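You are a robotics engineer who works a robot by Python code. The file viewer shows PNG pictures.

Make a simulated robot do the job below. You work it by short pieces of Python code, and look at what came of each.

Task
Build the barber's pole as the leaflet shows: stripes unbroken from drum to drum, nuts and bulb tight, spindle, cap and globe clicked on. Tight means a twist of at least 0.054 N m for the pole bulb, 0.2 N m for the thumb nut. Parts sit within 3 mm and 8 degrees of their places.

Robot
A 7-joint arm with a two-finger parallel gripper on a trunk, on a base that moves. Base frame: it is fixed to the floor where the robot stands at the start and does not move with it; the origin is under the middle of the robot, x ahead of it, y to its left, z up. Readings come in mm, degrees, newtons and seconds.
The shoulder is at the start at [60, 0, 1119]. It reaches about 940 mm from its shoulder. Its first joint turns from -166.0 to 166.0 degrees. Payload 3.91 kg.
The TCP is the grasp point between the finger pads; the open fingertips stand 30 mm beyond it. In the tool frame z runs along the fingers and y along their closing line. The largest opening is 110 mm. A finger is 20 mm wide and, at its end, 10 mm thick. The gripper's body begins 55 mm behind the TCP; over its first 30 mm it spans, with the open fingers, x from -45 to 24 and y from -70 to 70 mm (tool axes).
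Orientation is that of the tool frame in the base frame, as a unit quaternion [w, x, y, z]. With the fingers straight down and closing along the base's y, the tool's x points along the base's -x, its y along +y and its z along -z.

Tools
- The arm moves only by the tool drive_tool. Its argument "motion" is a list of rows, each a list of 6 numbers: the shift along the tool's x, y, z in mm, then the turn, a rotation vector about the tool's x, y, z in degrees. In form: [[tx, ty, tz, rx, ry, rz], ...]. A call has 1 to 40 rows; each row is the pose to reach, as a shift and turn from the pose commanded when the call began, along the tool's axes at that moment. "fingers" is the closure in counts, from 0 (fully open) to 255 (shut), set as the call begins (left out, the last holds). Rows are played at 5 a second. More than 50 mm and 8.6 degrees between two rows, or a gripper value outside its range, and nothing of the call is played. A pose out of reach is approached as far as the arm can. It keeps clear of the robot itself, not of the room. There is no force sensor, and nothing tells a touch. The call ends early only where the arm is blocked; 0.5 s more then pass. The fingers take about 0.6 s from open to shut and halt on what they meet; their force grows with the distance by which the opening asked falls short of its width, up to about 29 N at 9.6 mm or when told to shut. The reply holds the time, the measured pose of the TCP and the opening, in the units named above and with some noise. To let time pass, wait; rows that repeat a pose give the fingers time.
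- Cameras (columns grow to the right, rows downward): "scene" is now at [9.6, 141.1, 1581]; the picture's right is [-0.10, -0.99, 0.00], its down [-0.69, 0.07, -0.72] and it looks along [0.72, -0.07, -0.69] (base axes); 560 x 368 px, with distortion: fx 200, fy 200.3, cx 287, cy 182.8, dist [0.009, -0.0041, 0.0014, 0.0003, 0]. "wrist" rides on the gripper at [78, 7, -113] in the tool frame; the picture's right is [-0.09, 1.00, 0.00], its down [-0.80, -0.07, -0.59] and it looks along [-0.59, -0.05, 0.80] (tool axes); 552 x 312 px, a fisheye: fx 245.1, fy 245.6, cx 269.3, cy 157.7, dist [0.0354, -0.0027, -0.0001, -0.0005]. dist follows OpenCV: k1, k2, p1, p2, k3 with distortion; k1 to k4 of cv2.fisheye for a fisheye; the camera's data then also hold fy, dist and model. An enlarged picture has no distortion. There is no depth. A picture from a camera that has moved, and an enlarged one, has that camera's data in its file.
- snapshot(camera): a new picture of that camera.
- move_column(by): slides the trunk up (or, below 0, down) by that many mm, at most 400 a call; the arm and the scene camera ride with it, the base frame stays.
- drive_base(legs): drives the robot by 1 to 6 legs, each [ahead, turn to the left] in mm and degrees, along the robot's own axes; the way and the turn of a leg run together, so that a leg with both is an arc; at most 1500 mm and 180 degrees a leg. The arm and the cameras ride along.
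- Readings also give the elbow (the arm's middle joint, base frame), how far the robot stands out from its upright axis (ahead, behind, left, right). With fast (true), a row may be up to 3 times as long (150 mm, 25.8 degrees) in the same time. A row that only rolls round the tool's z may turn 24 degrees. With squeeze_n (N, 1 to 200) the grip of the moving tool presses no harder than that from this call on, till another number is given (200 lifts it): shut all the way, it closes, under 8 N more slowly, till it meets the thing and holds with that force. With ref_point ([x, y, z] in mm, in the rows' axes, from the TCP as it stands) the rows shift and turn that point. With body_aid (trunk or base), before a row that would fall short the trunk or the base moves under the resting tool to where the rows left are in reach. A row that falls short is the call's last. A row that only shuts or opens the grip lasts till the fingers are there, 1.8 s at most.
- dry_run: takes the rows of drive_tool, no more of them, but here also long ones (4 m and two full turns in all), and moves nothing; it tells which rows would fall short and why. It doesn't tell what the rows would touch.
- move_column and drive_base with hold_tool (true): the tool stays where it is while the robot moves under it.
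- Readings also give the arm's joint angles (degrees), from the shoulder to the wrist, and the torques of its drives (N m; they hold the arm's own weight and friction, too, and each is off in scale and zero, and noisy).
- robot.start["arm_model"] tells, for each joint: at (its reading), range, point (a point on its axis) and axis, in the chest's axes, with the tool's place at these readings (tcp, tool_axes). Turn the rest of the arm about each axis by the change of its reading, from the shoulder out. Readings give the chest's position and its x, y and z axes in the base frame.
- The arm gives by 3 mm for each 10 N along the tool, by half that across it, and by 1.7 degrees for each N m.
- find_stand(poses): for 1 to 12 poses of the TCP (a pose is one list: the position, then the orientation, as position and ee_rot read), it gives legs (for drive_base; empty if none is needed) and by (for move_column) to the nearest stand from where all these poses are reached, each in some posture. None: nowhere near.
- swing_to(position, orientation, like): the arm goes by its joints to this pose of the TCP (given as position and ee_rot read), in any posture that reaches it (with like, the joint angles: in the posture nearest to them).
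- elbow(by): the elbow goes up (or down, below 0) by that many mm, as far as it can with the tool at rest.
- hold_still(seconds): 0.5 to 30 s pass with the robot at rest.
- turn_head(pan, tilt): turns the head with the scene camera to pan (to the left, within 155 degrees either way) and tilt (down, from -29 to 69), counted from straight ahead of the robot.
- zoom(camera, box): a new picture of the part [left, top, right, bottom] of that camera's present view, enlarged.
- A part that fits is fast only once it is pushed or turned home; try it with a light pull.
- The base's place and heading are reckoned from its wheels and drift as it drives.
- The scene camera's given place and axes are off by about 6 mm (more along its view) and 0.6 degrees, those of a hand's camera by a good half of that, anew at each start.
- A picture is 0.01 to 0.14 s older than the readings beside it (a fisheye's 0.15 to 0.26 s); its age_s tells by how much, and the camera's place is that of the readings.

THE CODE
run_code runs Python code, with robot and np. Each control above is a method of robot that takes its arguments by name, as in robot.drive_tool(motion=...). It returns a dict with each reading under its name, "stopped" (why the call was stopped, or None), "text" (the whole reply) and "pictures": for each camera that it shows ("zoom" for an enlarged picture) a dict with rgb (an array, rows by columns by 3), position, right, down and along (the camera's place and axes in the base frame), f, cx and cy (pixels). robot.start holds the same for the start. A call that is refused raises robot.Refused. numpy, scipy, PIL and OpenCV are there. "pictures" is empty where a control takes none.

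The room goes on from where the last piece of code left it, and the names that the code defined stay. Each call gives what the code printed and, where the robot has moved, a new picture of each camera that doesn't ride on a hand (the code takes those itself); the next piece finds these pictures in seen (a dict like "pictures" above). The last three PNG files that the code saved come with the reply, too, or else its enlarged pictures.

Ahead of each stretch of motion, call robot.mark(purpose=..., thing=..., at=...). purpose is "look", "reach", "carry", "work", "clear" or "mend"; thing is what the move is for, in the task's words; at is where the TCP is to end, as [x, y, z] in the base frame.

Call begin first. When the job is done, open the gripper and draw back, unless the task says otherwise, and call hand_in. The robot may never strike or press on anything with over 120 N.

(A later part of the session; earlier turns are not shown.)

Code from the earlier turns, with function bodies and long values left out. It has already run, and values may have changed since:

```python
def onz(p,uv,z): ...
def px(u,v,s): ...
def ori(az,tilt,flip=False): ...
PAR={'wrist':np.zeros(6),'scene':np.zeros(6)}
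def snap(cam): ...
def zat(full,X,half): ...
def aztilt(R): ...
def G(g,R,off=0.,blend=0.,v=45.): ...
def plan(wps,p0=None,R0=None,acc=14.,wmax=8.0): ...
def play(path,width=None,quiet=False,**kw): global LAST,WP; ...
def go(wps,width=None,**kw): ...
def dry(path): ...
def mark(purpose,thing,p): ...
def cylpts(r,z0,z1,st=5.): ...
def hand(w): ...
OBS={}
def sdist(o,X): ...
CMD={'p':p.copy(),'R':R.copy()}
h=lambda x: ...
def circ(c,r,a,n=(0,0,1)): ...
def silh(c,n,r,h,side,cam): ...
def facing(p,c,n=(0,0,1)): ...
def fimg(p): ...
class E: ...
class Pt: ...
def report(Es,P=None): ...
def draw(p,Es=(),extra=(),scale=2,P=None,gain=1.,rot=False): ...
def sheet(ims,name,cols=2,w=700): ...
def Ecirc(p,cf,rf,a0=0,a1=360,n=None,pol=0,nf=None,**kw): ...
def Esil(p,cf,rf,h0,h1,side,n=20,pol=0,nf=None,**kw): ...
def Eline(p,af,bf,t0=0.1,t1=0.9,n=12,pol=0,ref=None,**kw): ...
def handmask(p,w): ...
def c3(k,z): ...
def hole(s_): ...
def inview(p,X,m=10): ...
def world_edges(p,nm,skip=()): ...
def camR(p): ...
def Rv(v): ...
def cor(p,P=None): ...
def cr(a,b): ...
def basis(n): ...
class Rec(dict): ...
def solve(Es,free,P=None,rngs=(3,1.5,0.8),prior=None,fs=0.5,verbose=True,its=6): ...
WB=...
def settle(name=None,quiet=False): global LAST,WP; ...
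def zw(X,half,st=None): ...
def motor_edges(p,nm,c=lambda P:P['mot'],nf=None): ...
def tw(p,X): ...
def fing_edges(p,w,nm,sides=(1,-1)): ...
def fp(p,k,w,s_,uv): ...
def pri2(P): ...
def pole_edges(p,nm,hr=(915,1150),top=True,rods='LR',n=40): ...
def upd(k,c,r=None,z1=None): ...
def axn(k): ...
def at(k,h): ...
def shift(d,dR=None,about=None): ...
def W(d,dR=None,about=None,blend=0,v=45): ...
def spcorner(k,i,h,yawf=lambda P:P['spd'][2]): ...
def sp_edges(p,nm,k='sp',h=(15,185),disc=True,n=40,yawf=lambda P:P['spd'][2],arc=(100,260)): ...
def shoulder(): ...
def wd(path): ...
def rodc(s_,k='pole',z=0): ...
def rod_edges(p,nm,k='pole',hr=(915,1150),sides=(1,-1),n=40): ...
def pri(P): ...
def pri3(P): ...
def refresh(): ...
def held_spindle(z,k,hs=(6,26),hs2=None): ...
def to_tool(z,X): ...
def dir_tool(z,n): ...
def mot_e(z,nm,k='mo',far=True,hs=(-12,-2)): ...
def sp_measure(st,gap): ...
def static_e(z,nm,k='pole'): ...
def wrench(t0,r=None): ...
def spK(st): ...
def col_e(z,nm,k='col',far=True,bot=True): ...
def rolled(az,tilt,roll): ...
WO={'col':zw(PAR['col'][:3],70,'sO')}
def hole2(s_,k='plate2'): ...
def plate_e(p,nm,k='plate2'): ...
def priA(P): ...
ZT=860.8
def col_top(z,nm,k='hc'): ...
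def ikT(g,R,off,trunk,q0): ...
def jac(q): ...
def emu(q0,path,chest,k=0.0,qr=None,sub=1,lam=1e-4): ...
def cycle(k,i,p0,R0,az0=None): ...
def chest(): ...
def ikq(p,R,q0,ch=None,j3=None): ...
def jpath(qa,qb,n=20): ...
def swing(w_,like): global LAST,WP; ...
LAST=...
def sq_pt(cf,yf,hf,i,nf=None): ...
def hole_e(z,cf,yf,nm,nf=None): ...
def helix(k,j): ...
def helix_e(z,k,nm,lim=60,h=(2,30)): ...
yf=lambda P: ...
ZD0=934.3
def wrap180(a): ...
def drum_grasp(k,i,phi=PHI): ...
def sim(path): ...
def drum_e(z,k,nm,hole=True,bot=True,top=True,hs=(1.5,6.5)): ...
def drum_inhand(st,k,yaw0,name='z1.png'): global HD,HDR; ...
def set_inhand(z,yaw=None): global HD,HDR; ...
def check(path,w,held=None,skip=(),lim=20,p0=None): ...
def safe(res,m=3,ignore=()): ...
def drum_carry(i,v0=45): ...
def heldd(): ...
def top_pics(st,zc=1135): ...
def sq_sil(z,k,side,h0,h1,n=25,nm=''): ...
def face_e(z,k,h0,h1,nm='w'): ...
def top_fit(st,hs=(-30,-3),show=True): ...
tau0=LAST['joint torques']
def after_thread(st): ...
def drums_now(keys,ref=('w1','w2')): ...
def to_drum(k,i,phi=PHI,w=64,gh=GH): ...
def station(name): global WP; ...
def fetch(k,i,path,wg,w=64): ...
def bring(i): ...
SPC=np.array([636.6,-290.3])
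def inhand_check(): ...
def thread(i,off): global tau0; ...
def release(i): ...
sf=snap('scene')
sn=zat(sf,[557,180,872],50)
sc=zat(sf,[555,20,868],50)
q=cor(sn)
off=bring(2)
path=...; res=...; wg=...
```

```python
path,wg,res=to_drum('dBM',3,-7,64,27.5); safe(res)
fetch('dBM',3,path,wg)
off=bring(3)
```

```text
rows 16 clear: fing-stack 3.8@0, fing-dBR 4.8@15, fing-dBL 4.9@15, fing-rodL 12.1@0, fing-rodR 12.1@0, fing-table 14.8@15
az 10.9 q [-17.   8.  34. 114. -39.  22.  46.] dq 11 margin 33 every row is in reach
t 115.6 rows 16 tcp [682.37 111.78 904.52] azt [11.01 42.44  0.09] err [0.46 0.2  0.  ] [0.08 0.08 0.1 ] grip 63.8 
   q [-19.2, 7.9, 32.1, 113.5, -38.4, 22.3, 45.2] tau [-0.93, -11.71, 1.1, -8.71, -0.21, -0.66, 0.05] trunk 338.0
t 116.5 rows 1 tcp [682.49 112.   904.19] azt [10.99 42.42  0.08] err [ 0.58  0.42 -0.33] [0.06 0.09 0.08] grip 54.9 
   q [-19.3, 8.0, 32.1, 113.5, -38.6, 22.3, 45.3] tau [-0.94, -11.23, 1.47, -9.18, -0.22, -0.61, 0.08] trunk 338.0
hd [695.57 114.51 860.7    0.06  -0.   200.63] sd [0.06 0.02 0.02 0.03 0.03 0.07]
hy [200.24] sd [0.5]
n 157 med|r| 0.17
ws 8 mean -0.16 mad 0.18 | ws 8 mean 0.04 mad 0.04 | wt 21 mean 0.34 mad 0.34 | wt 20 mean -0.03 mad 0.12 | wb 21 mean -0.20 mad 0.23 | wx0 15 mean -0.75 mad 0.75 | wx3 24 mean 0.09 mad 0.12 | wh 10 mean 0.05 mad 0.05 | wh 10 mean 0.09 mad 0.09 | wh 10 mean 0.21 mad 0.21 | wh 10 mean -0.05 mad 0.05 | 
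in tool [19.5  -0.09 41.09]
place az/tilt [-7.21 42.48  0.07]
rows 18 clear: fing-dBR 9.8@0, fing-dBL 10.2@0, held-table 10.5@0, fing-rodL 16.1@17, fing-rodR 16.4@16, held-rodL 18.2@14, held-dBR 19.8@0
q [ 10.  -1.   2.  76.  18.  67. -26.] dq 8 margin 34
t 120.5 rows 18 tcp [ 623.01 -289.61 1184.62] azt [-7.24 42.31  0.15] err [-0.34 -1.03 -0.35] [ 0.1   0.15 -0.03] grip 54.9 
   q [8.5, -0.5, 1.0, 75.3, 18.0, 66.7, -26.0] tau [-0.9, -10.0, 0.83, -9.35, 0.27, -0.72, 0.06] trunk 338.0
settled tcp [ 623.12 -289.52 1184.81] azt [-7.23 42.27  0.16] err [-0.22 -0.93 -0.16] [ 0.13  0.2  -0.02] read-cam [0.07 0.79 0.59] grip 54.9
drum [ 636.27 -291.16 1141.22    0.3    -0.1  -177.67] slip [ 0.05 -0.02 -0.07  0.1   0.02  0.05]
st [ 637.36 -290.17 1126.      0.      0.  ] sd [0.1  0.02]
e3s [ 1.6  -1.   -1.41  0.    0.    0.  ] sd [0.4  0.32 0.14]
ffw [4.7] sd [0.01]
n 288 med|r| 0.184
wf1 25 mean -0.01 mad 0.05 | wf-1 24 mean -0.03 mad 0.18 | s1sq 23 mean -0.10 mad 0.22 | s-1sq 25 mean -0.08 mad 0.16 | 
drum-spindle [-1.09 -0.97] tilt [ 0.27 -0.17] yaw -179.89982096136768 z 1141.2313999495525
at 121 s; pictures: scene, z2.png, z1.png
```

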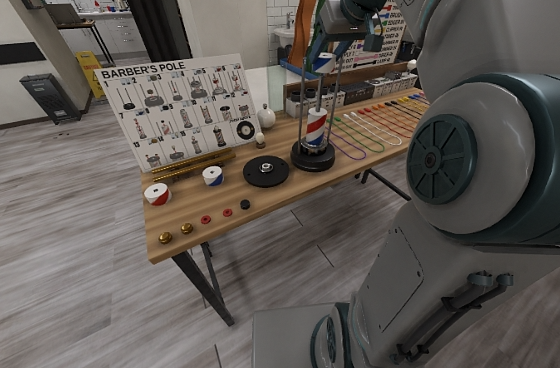

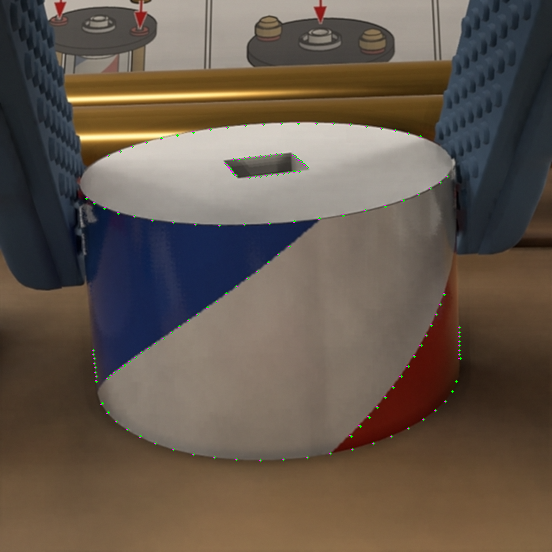

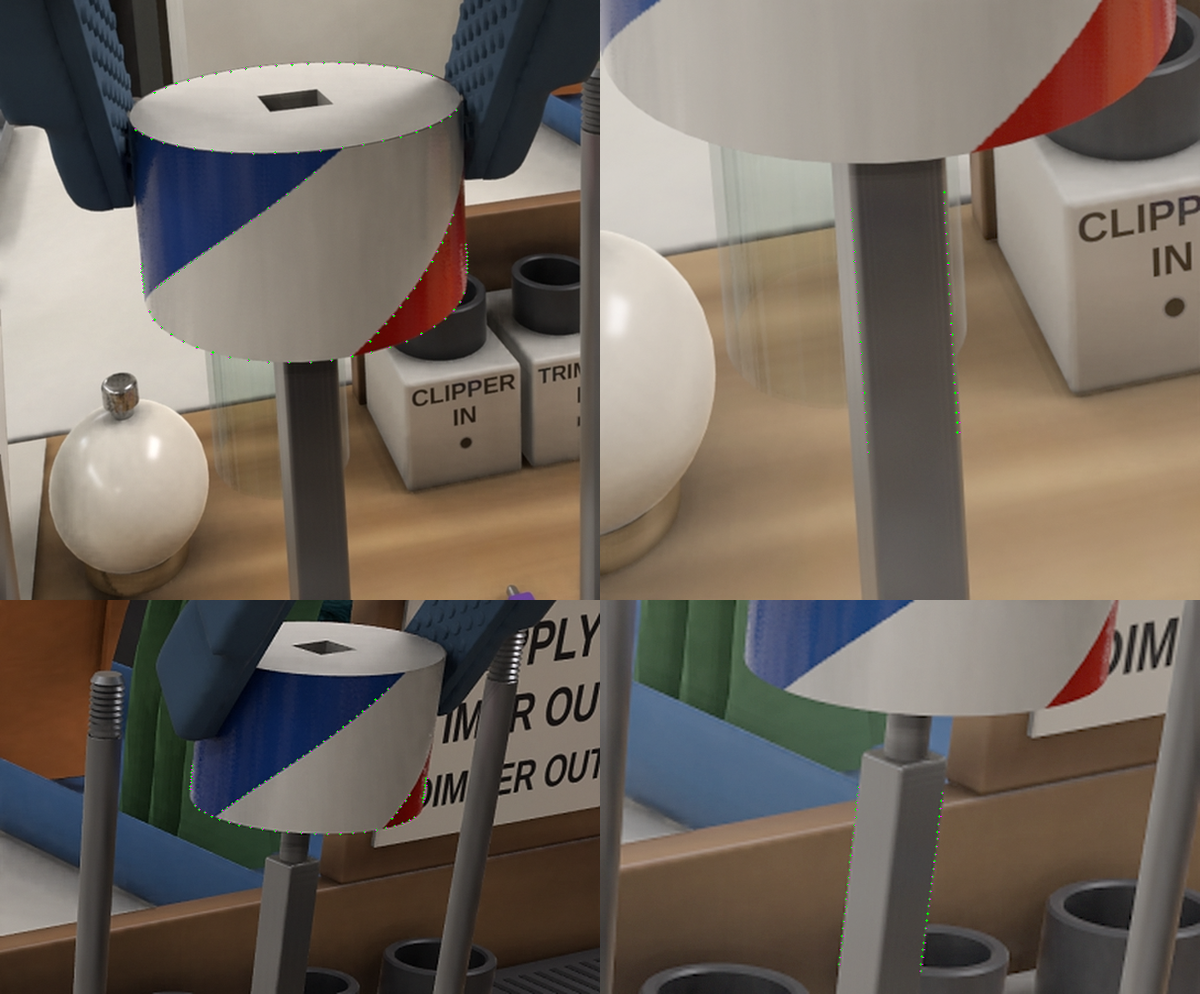

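```python
def thread(i,off):
    global tau0
    tau0=LAST['joint torques']; c=-(off-np.array([.35,-.2]))
    go([W([*c,-3],v=4,blend=1.5),W([*c,-20],v=5)])
    F,sl,z=inhand_check(); assert abs(F[2])<5 and np.abs(sl[:3]).max()<1 and PAR['hd'][2]<1124.5
    g0=CMD['p']+CMD['R']@HD
    w_=G([g0[0]+.2,g0[1],ZD0+32*i+1.2],CMD['R'],HD,v=24); path=plan([w_],acc=8); safe(check(path,55))
    play(path); F,sl,z=inhand_check()
    zz=zw([*SPC,ZD0+32*i],55); sheet([draw(zz,scale=1,rot=True)],'z1.png',1,552)
thread(3,off)
assert abs(wrench(tau0)[0][2])<8
release(3)
pics=drums_now(['dBR','dBL'])
path,wg,res=to_drum('dBR',4,-1,64,23)
```

```text
t 122.4 rows 5 tcp [ 625.33 -288.44 1164.7 ] azt [-7.28 42.34  0.16] err [ 0.55 -0.62 -0.28] [ 0.11  0.12 -0.07] grip 54.9 
   q [8.4, -1.3, 1.1, 79.6, 18.3, 63.3, -26.9] tau [-0.65, -10.35, 0.8, -9.54, 0.33, -0.76, 0.06] trunk 338.0
force [ 0.07 -0.24 -1.56] slip [ 0.07  0.   -0.02  0.05  0.04  0.08] z 1121.2
rows 6 clear: body-rodL 6.5@5, fing-rodL 10.2@5, body-spindle 12.8@5, fing-stack 15.8@5, fing-rodR 16.2@5, body-rodR 19.1@5, fing-spindle 19.7@5
t 123.9 rows 6 tcp [ 624.88 -288.54 1074.36] azt [-7.22 42.45  0.11] err [-0.1  -0.72 -0.62] [ 0.05  0.02 -0.01] grip 54.9 
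   q [7.9, -3.9, 0.7, 97.3, 21.8, 49.0, -33.2] tau [-1.29, -9.18, 0.64, -9.03, 0.52, -0.6, 0.02] trunk 338.0
force [-1.14  0.29 -0.27] slip [ 0.07 -0.04 -0.06  0.1   0.12 -0.06] z 1030.8
t 124.5 rows 1 tcp [ 624.83 -287.12 1073.67] azt [-7.22 42.37  0.09] err [-0.16  0.7  -1.31] [ 0.04  0.1  -0.02] grip 63.9 
   q [7.9, -4.0, 0.8, 97.3, 21.7, 48.9, -33.0] tau [-0.36, -8.97, 0.47, -10.02, 0.5, -0.58, 0.03] trunk 338.0
sx [ 0.32  0.04 -1.08  0.    0.    0.  ] sd [0.14 0.06 0.12]
n 115 med|r| 0.132
dBR [696.37  38.26 295.23] change [-0.37  0.04 -0.01] pts 48 0.32
dBL [695.88 190.51 105.19] change [-0.41 -0.11  0.13] pts 48 0.36
rows 15 clear: fing-stack 3.8@0, fing-rodL 9.8@0, fing-table 10.3@14, fing-rodR 11.7@0, body-rodL 15.9@0
az 21.9 q [ -9.   4.  26. 118.  22.  17. -31.] dq 6 margin 29 every row is in reach
at 125 s; pictures: scene, z1.png, z3.png
```

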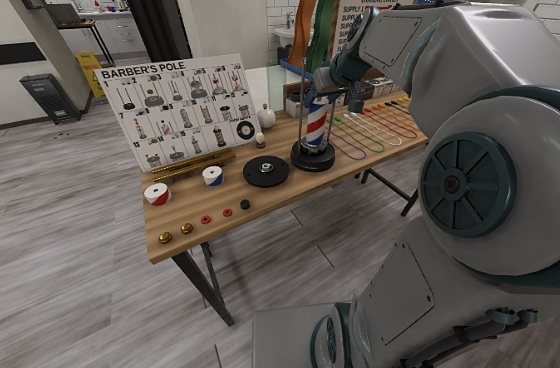

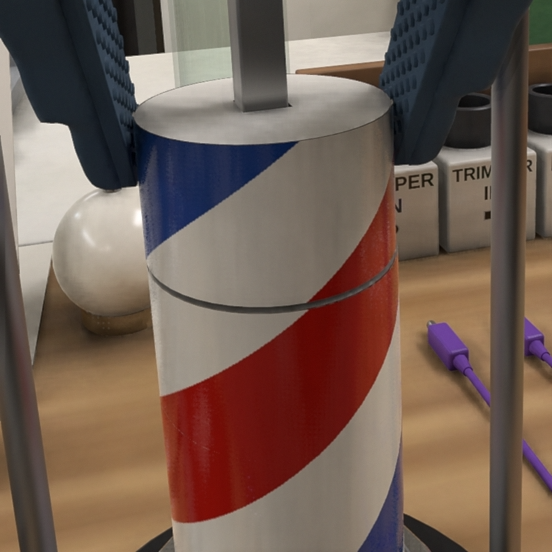

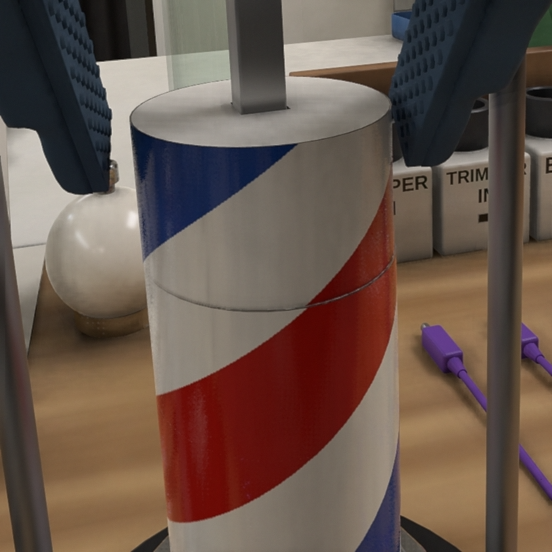

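```python
safe(res); fetch('dBR',4,path,wg)
SPC=np.array([637.0,-290.1])
off=bring(4)
```

```text
t 127.9 rows 15 tcp [683.51  32.46 899.52] azt [21.78 42.52 -0.02] err [ 0.56 -0.2  -0.5 ] [-0.01 -0.02 -0.15] grip 63.9 
   q [-10.5, 4.5, 24.4, 117.8, 21.5, 17.4, -30.3] tau [-0.04, -11.03, 1.24, -8.65, 0.26, -0.68, -0.04] trunk 338.0
t 128.8 rows 1 tcp [683.47  32.56 899.42] azt [21.77 42.51 -0.03] err [ 0.52 -0.11 -0.6 ] [-0.02 -0.02 -0.17] grip 54.7 
   q [-10.6, 4.5, 24.3, 117.8, 21.4, 17.4, -30.2] tau [-0.54, -10.48, 1.26, -8.5, 0.21, -0.66, 0.0] trunk 338.0
hd [695.4   37.38 861.12   0.08  -0.07 295.46] sd [0.05 0.02 0.02 0.03 0.03 0.07]
hy [295.29] sd [0.46]
n 159 med|r| 0.178
ws 8 mean 0.10 mad 0.10 | ws 8 mean 0.36 mad 0.36 | wt 21 mean 0.30 mad 0.30 | wt 20 mean -0.16 mad 0.20 | wb 23 mean -0.22 mad 0.22 | wx2 22 mean -0.00 mad 0.18 | wx3 17 mean -0.10 mad 0.16 | wh 10 mean 0.18 mad 0.18 | wh 10 mean 0.06 mad 0.06 | wh 10 mean -0.00 mad 0.06 | wh 10 mean 0.23 mad 0.23 | 
in tool [16.4   0.08 36.92]
place az/tilt [-1.34 42.56 -0.12]
rows 17 clear: held-table 10.9@0, fing-rodL 16.0@16, fing-rodR 17.0@16, held-rodL 17.9@11
q [ 10.   0.   0.  76.  23.  68. -34.] dq 7 margin 30
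t 132.7 rows 17 tcp [ 623.82 -290.91 1178.66] azt [-1.45 42.71  0.03] err [-0.29 -1.11 -1.12] [ 0.15 -0.15 -0.12] grip 54.7 
   q [9.2, 0.3, -0.2, 75.4, 23.0, 68.1, -34.0] tau [-0.97, -10.53, 0.82, -9.14, 0.4, -0.66, 0.03] trunk 338.0
settled tcp [ 624.03 -290.85 1178.51] azt [-1.43 42.68  0.04] err [-0.08 -1.06 -1.28] [ 0.16 -0.13 -0.1 ] read-cam [-0.27  1.42 -0.01] grip 54.7
drum [ 637.18 -291.14 1140.15   -0.1    -0.22  -87.76] slip [ 0.17 -0.06 -0.09  0.02 -0.06  0.04]
st [ 636.73 -290.74 1126.      0.      0.  ] sd [0.09 0.01]
e4s [ 1.03 -1.65 -2.18  0.    0.    0.  ] sd [0.45 0.35 0.15]
ffw [4.68] sd [0.01]
n 276 med|r| 0.149
wf1 25 mean -0.02 mad 0.11 | wf-1 18 mean -0.02 mad 0.21 | s1sq 21 mean -0.19 mad 0.27 | s-1sq 25 mean -0.10 mad 0.16 | 
drum-spindle [ 0.43 -0.39] tilt [-0.1  -0.24] yaw -90.04513936767961 z 1140.1565832976585
at 133 s; pictures: scene, z2.png, z1.png
```

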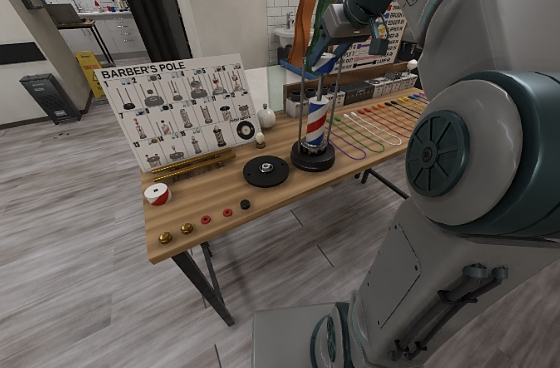

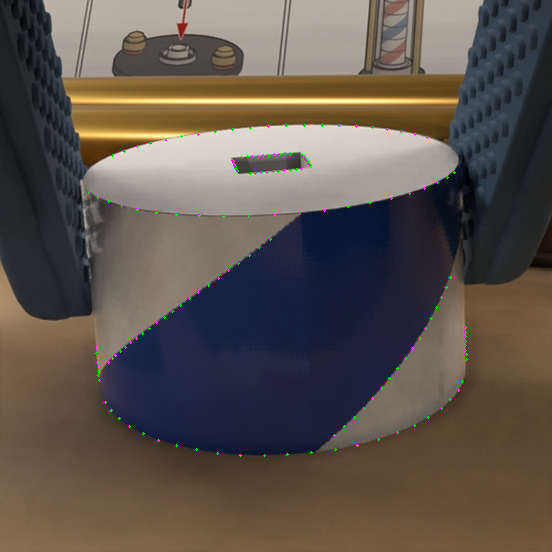

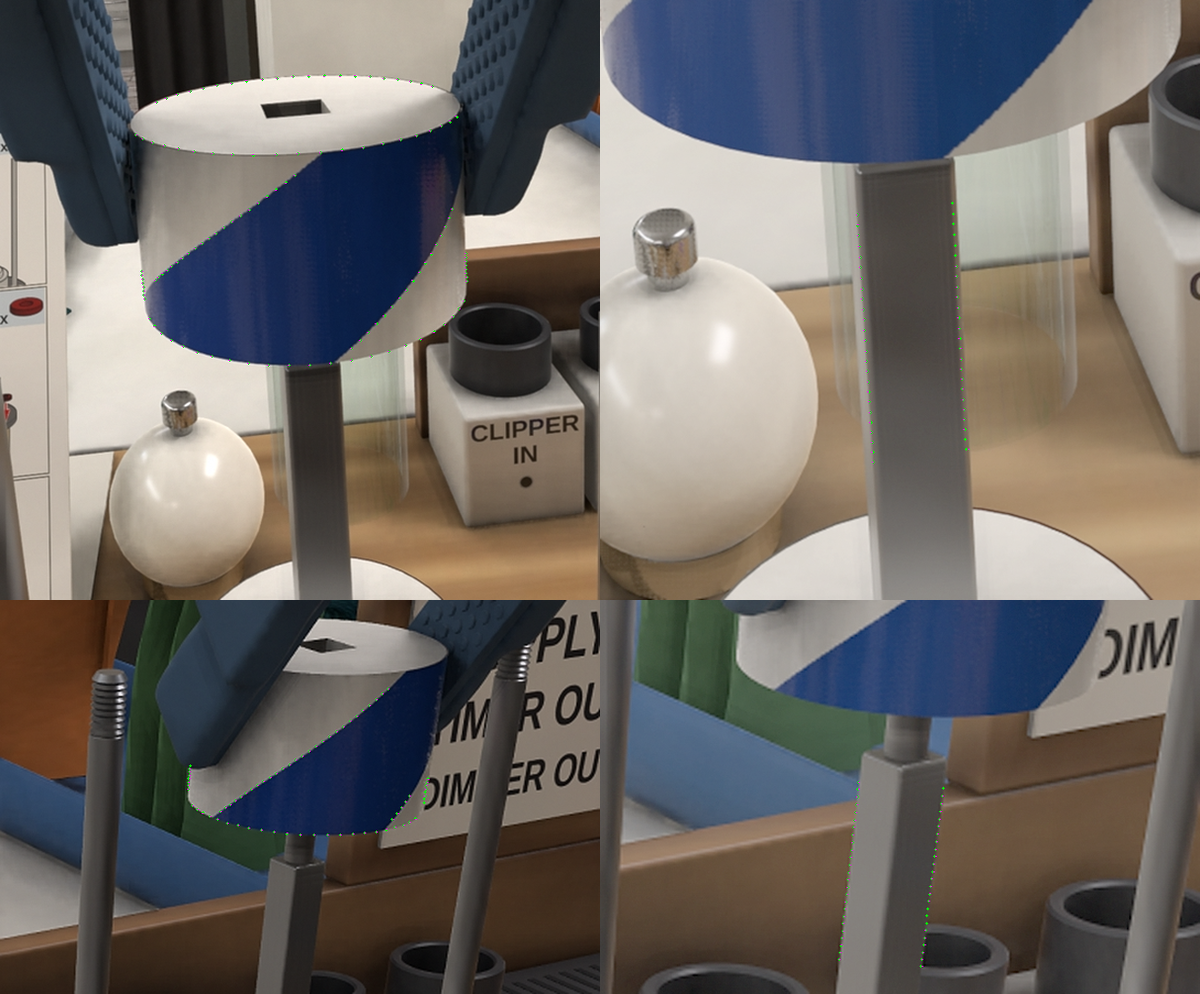

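```python
thread(4,off)
assert abs(wrench(tau0)[0][2])<8
release(4)
pics=drums_now(['dBL'])
OBS['sl1']=('box',(754,-56,874),(769,196,889)); OBS['sl2']=('box',(796,-56,874),(811,196,889))
path,wg,res=to_drum('dBL',5,-1,64,23)
```

```text
t 134.5 rows 5 tcp [ 624.05 -289.18 1158.67] azt [-1.5  42.62  0.01] err [ 0.02  0.43 -1.12] [ 0.13 -0.07 -0.16] grip 54.7 
   q [9.2, -0.9, -0.2, 80.1, 23.6, 64.8, -35.5] tau [-0.61, -10.18, 0.76, -9.87, 0.45, -0.62, 0.09] trunk 338.0
force [-0.95  0.53 -2.43] slip [ 0.16 -0.07 -0.12  0.04 -0.06  0.02] z 1120.3
rows 5 clear: fing-stack 10.6@4, fing-rodL 12.0@4, body-rodL 13.0@4, fing-rodR 13.4@3, body-rodR 13.8@4
t 135.8 rows 5 tcp [ 624.01 -289.14 1101.14] azt [-1.54 42.66  0.03] err [-0.22  0.46 -0.64] [ 0.15 -0.1  -0.21] grip 54.7 
   q [8.9, -2.8, -0.3, 91.8, 25.9, 55.8, -40.1] tau [-0.87, -9.58, 0.99, -9.28, 0.44, -0.44, 0.09] trunk 338.0
force [-1.27  0.17 -1.06] slip [ 0.13 -0.08 -0.1   0.01 -0.04 -0.03] z 1062.8
t 136.3 rows 1 tcp [ 624.21 -289.11 1101.05] azt [-1.53 42.61  0.01] err [-0.02  0.49 -0.74] [ 0.13 -0.06 -0.19] grip 63.7 
   q [8.9, -2.8, -0.3, 91.8, 25.8, 55.8, -40.1] tau [-0.61, -9.57, 0.6, -9.47, 0.52, -0.58, 0.01] trunk 338.0
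sx [ 0.29  0.   -1.06  0.    0.    0.  ] sd [0.14 0.06 0.12]
n 115 med|r| 0.151
dBL [695.98 190.36 105.07] change [-0.31 -0.26  0.01] pts 48 0.38
rows 21 clear: fing-stack 3.9@0, fing-sl1 8.3@20, fing-table 10.3@20, fing-rodL 11.7@0, fing-rodR 12.5@0
az 101.8 q [-21.  31.  24.  81.  33.  69. -97.] dq 6 margin 37 every row is in reach
at 136 s; pictures: scene, z1.png, z3.png
```

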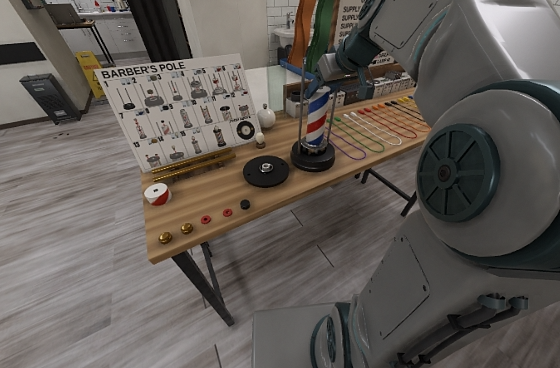

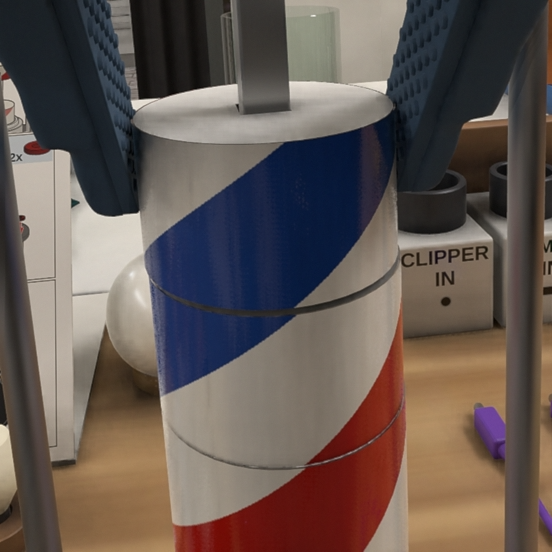

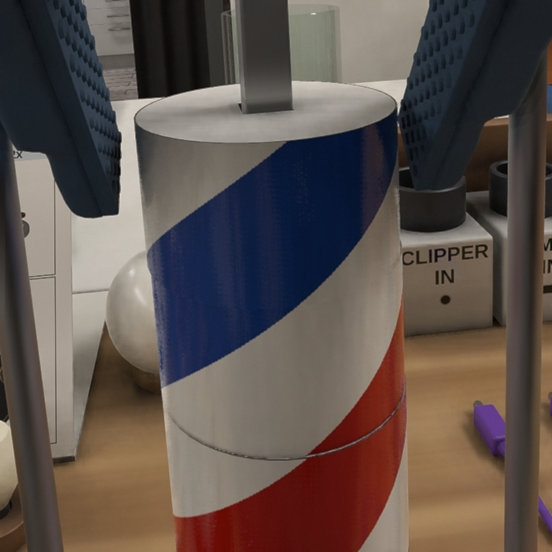

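```python
safe(res); fetch('dBL',5,path,wg)
def bring5(i=5):
    path,wp=drum_carry(i); print('place az/tilt',aztilt(wp['R'])); assert abs(aztilt(wp['R'])[0])<9
    res=check(path,55,held=heldd()); safe(res,3,('held-table',)); print(sim(path)); d=dry(path); assert d.startswith('every'),d
    mark('carry','drum',G([*SPC,ZD0+32*i],wp['R'],HD)); r=play(path); assert not r['stopped']
    settle('e%d'%i); return top_fit('e%d'%i,hs=(-18,-3))
off=bring5()
```

```text
t 140.9 rows 21 tcp [700.27 174.75 899.34] azt [101.65  42.7    0.03] err [ 0.96 -1.31 -0.68] [ 0.19  0.07 -0.12] grip 63.7 
   q [-19.4, 32.0, 26.6, 80.6, 31.1, 68.6, -95.4] tau [-0.19, -18.56, 2.99, -8.71, 0.77, -0.04, 0.04] trunk 338.0
t 141.7 rows 1 tcp [700.93 176.8  899.26] azt [101.61  42.8    0.21] err [ 1.61  0.73 -0.76] [ 0.25  0.26 -0.15] grip 54.9 
   q [-19.4, 32.1, 26.5, 80.4, 31.1, 68.7, -95.3] tau [-0.66, -18.99, 3.21, -8.51, 0.79, -0.1, -0.01] trunk 338.0
hd [698.09 189.69 860.27   0.23  -0.13 105.53] sd [0.02 0.07 0.02 0.04 0.03 0.07]
hy [105.28] sd [0.46]
n 159 med|r| 0.204
ws 8 mean 0.38 mad 0.38 | ws 8 mean 1.08 mad 1.08 | wt 21 mean 0.38 mad 0.38 | wt 21 mean -0.09 mad 0.11 | wb 22 mean -0.60 mad 0.60 | wx1 22 mean 0.15 mad 0.15 | wx2 17 mean -0.34 mad 0.34 | wh 10 mean 0.21 mad 0.21 | wh 10 mean 0.08 mad 0.08 | wh 10 mean -0.06 mad 0.06 | wh 10 mean 0.19 mad 0.19 | 
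in tool [16.8   0.04 37.58]
place az/tilt [-1.53 42.62  0.01]
rows 22 clear: held-table 10.5@0, fing-rodL 16.2@20, fing-rodR 17.0@21, held-rodL 18.4@18, fing-sl1 18.7@0
q [ 11.   0.   2.  75.  23.  68. -34.] dq 7 margin 39
t 146.5 rows 22 tcp [ 623.26 -292.02 1179.59] azt [-1.38 42.55  0.07] err [-0.66 -2.22 -0.94] [0.06 0.07 0.16] grip 54.8 
   q [11.4, 0.5, 1.9, 75.0, 23.2, 68.6, -34.1] tau [-0.52, -10.17, 0.52, -9.31, 0.46, -0.7, 0.09] trunk 338.0
settled tcp [ 623.37 -291.71 1179.91] azt [-1.36 42.51  0.07] err [-0.55 -1.91 -0.62] [0.07 0.11 0.17] read-cam [ 0.84  1.09 -0.21] grip 54.8
drum [ 636.35 -292.   1140.72    0.26   -0.01    2.47] slip [-0.03 -0.07 -0.14  0.15  0.05  0.  ]
st [ 637.07 -291.52 1126.      0.      0.  ] sd [0.09 0.01]
e5s [ 1.13 -2.24 -1.57  0.    0.    0.  ] sd [0.38 0.3  0.13]
ffw [4.91] sd [0.01]
n 289 med|r| 0.157
wf1 25 mean 0.00 mad 0.04 | wf-1 24 mean 0.01 mad 0.04 | s1sq 24 mean -0.15 mad 0.19 | s-1sq 25 mean -0.09 mad 0.16 | 
drum-spindle [-0.73 -0.44] tilt [ 0.23 -0.07] yaw 0.2570260430353528 z 1140.7338077685865
at 147 s; pictures: scene, z2.png, z1.png
```

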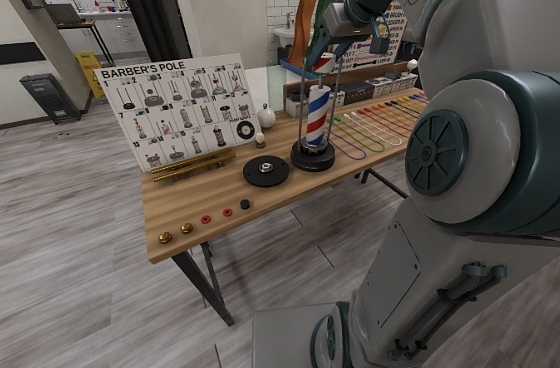

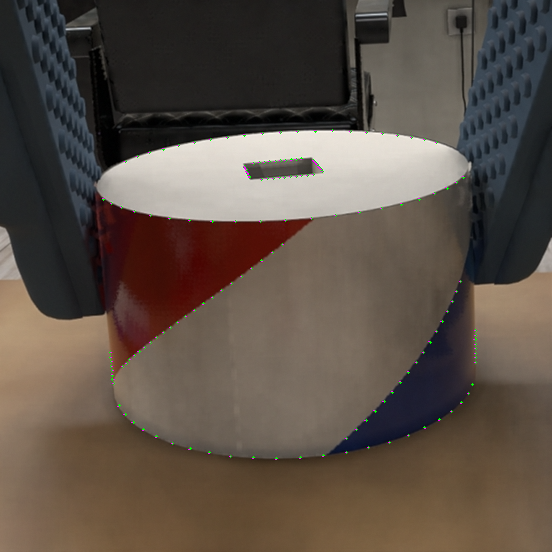

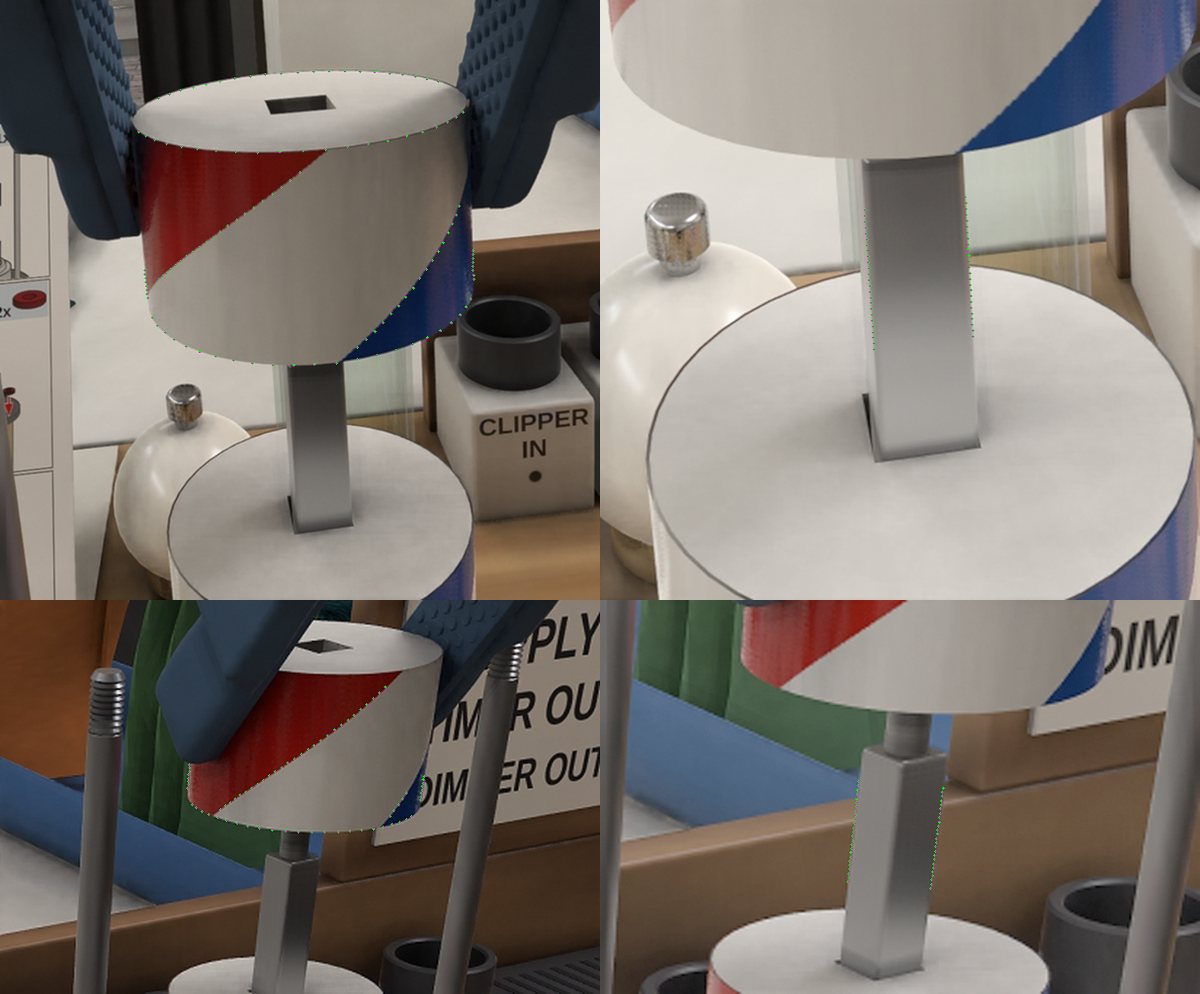

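```python
thread(5,off+[.3,-.2])
assert abs(wrench(tau0)[0][2])<8
release(5)
sf=snap('scene'); a=zat(sf,[*SPC,1040],130); b=zat(sf,[*SPC,1128],35); zt_=zw([*SPC,1128],30)
sheet([draw(a,scale=1.4),draw(b,scale=1.4),draw(zt_,scale=1.2,rot=True)],'z1.png',2,780)
```

```text
t 148.4 rows 5 tcp [ 625.82 -289.98 1160.06] azt [-1.29 42.5   0.15] err [ 1.12 -0.62 -0.47] [0.14 0.12 0.24] grip 54.8 
   q [11.3, -0.5, 2.0, 79.3, 23.6, 65.4, -35.4] tau [-0.97, -10.93, 1.01, -9.12, 0.47, -0.83, -0.02] trunk 338.0
force [ 0.08 -1.35  0.65] slip [-0.11 -0.03 -0.06  0.12  0.07  0.03] z 1120.9
rows 3 clear: fing-stack 11.4@2, fing-rodL 11.5@2, fing-rodR 13.5@2, fing-spindle 20.0@2
t 149.3 rows 3 tcp [ 624.92 -289.29 1134.39] azt [-1.32 42.64  0.11] err [ 0.02  0.06 -0.14] [ 0.11 -0.02  0.21] grip 54.8 
   q [11.2, -1.6, 1.9, 84.9, 24.6, 61.2, -37.5] tau [-1.32, -9.75, 0.84, -8.13, 0.35, -0.5, 0.09] trunk 338.0
force [-0.07 -1.62  2.6 ] slip [-0.83  0.24  0.11  0.2   0.07  0.36] z 1095.5
t 150.1 rows 1 tcp [ 624.27 -290.79 1132.79] azt [-1.61 42.64  0.16] err [-0.63 -1.43 -1.74] [ 0.15 -0.02 -0.08] grip 63.7 
   q [11.2, -1.7, 1.9, 85.3, 24.5, 60.9, -37.3] tau [-0.29, -9.72, 0.59, -9.97, 0.57, -0.61, -0.02] trunk 338.0
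at 150 s; pictures: scene, z3.png, z1.png
```

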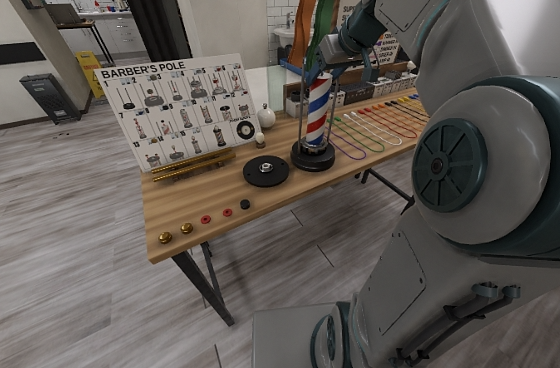

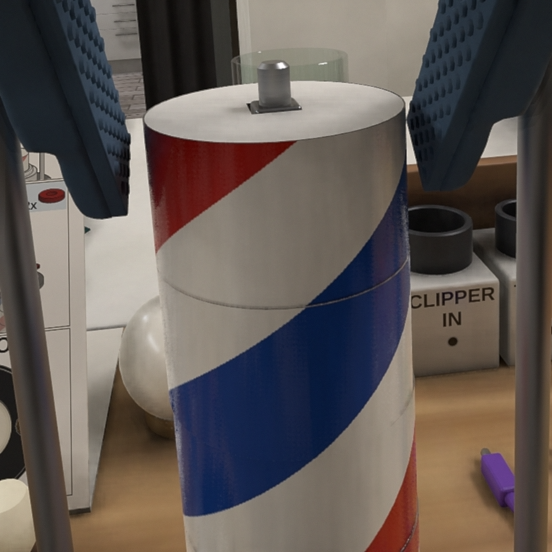

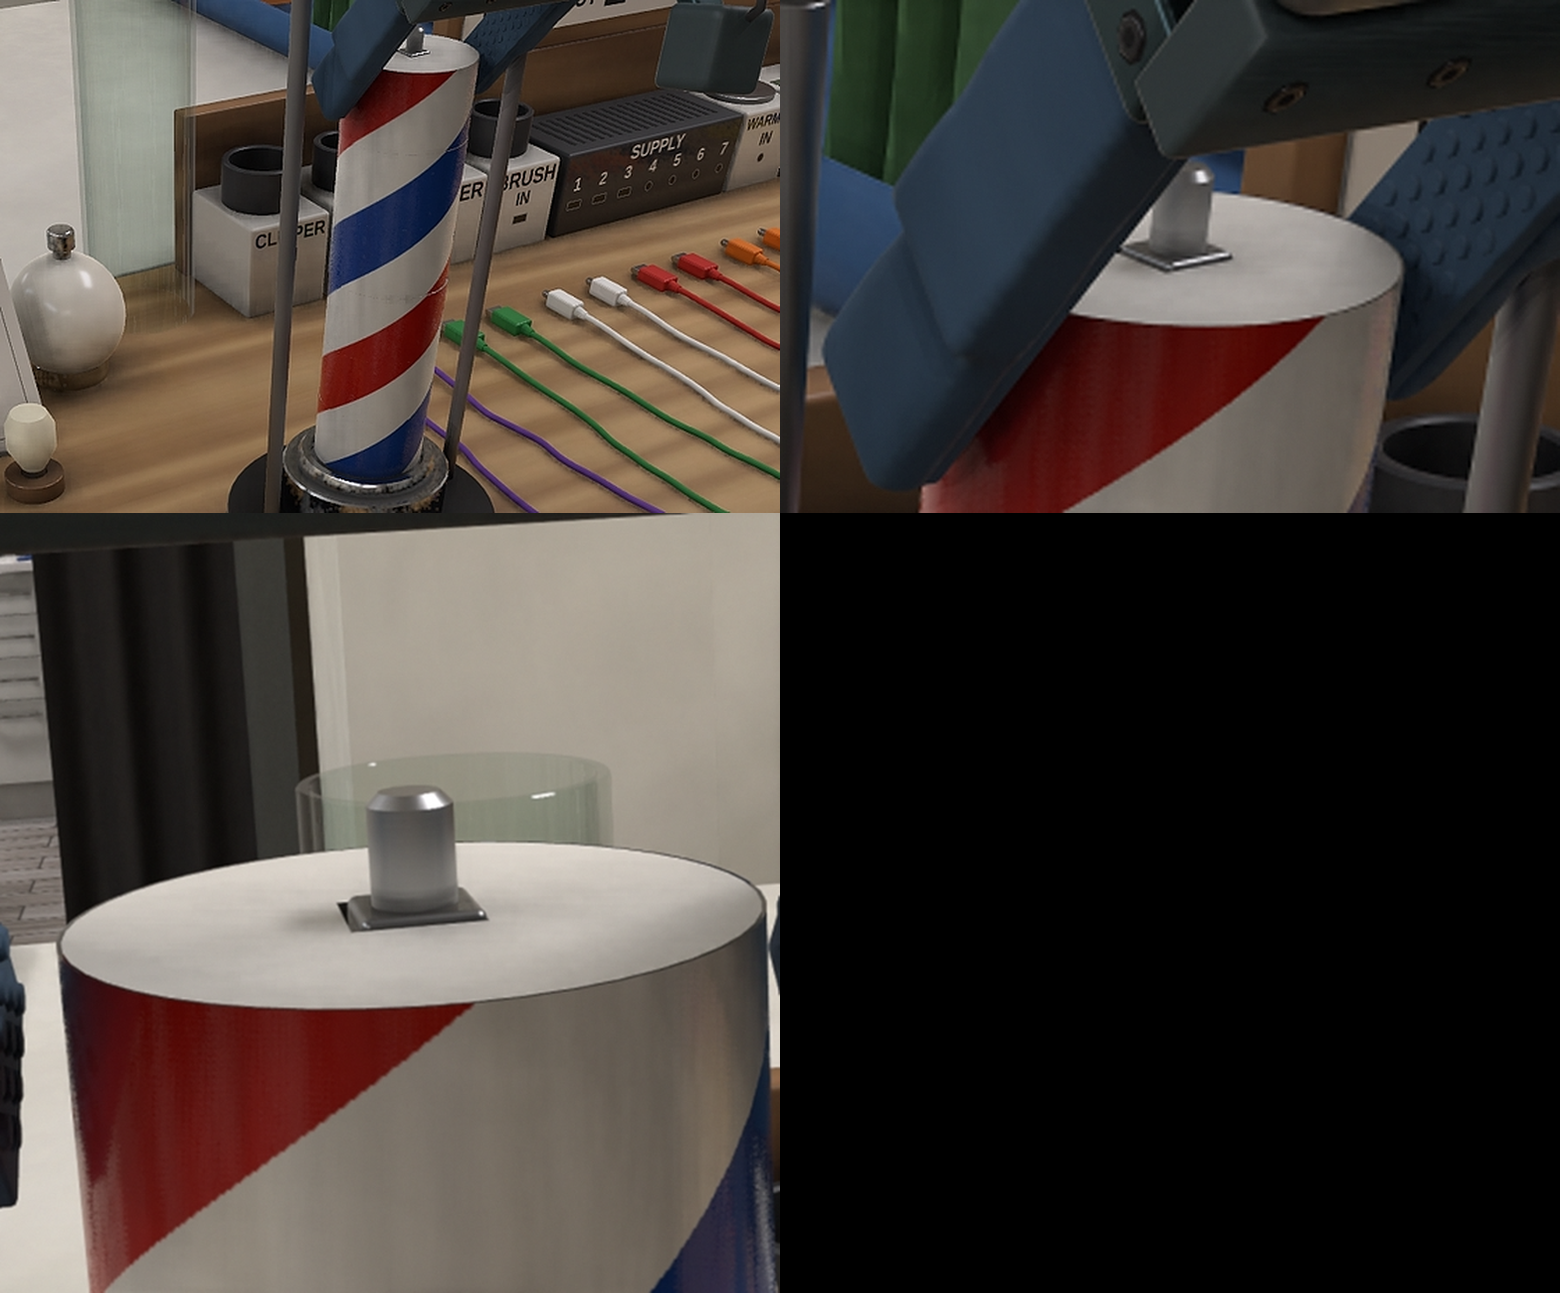

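```python
S6={'tip':b,'wtip':zt_}
Rv0=ori(0,0); g0=CMD['p']+CMD['R'][:,2]*22
wpre=G([*PAR['cap'],ZT+45],Rv0,30,v=30)
path=plan([G(g0+[-55,0,15],CMD['R'],22,blend=25,v=28),G([560,-130,1040],ori(0,18),30,blend=90),wpre])
res=check(path,64); print(sim(path),dry(path)); safe(res)
mark('reach','cap',G([*PAR['cap'],ZT+2],Rv0,30)); play(path); settle('c0')
zc=zw([*PAR['cap'],ZT+6],30,'c0'); zq=zw([*PAR['w2'],ZT+4],30,'c0'); zq1=zw([*PAR['w1'],ZT+4],30,'c0'); zn1=zw([*PAR['n2'],ZT+8],30,'c0')
sheet([draw(zc,extra=[circ([*PAR['cap'],ZT+13],13,np.arange(0,360,10))],scale=1.4,rot=True,gain=1.7),draw(zq,scale=1.4,rot=True)],'z1.png',2,772)
```

```text
rows 14 clear: fing-stack 3.8@0, fing-rodL 11.5@0, fing-rodR 12.7@0
q [ -0.  -1.  35. 108.   1.  73.  11.] dq 6 margin 39 every row is in reach
t 153.3 rows 14 tcp [548.74  -4.51 936.21] azt [-0.31  0.24 -0.1 ] err [-0.5   0.46  0.41] [-0.1  -0.21 -0.31] grip 63.7 
   q [-2.4, -1.1, 33.2, 108.0, 0.4, 72.7, 11.3] tau [-0.2, -8.52, 0.46, -8.58, 0.11, -0.08, -0.02] trunk 338.0
settled tcp [548.73  -4.84 936.45] azt [-0.33  0.26 -0.05] err [-0.51  0.12  0.65] [-0.05 -0.25 -0.33] read-cam [ 1.09  0.49 -1.05] grip 63.7
at 154 s; pictures: scene, z1.png
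```

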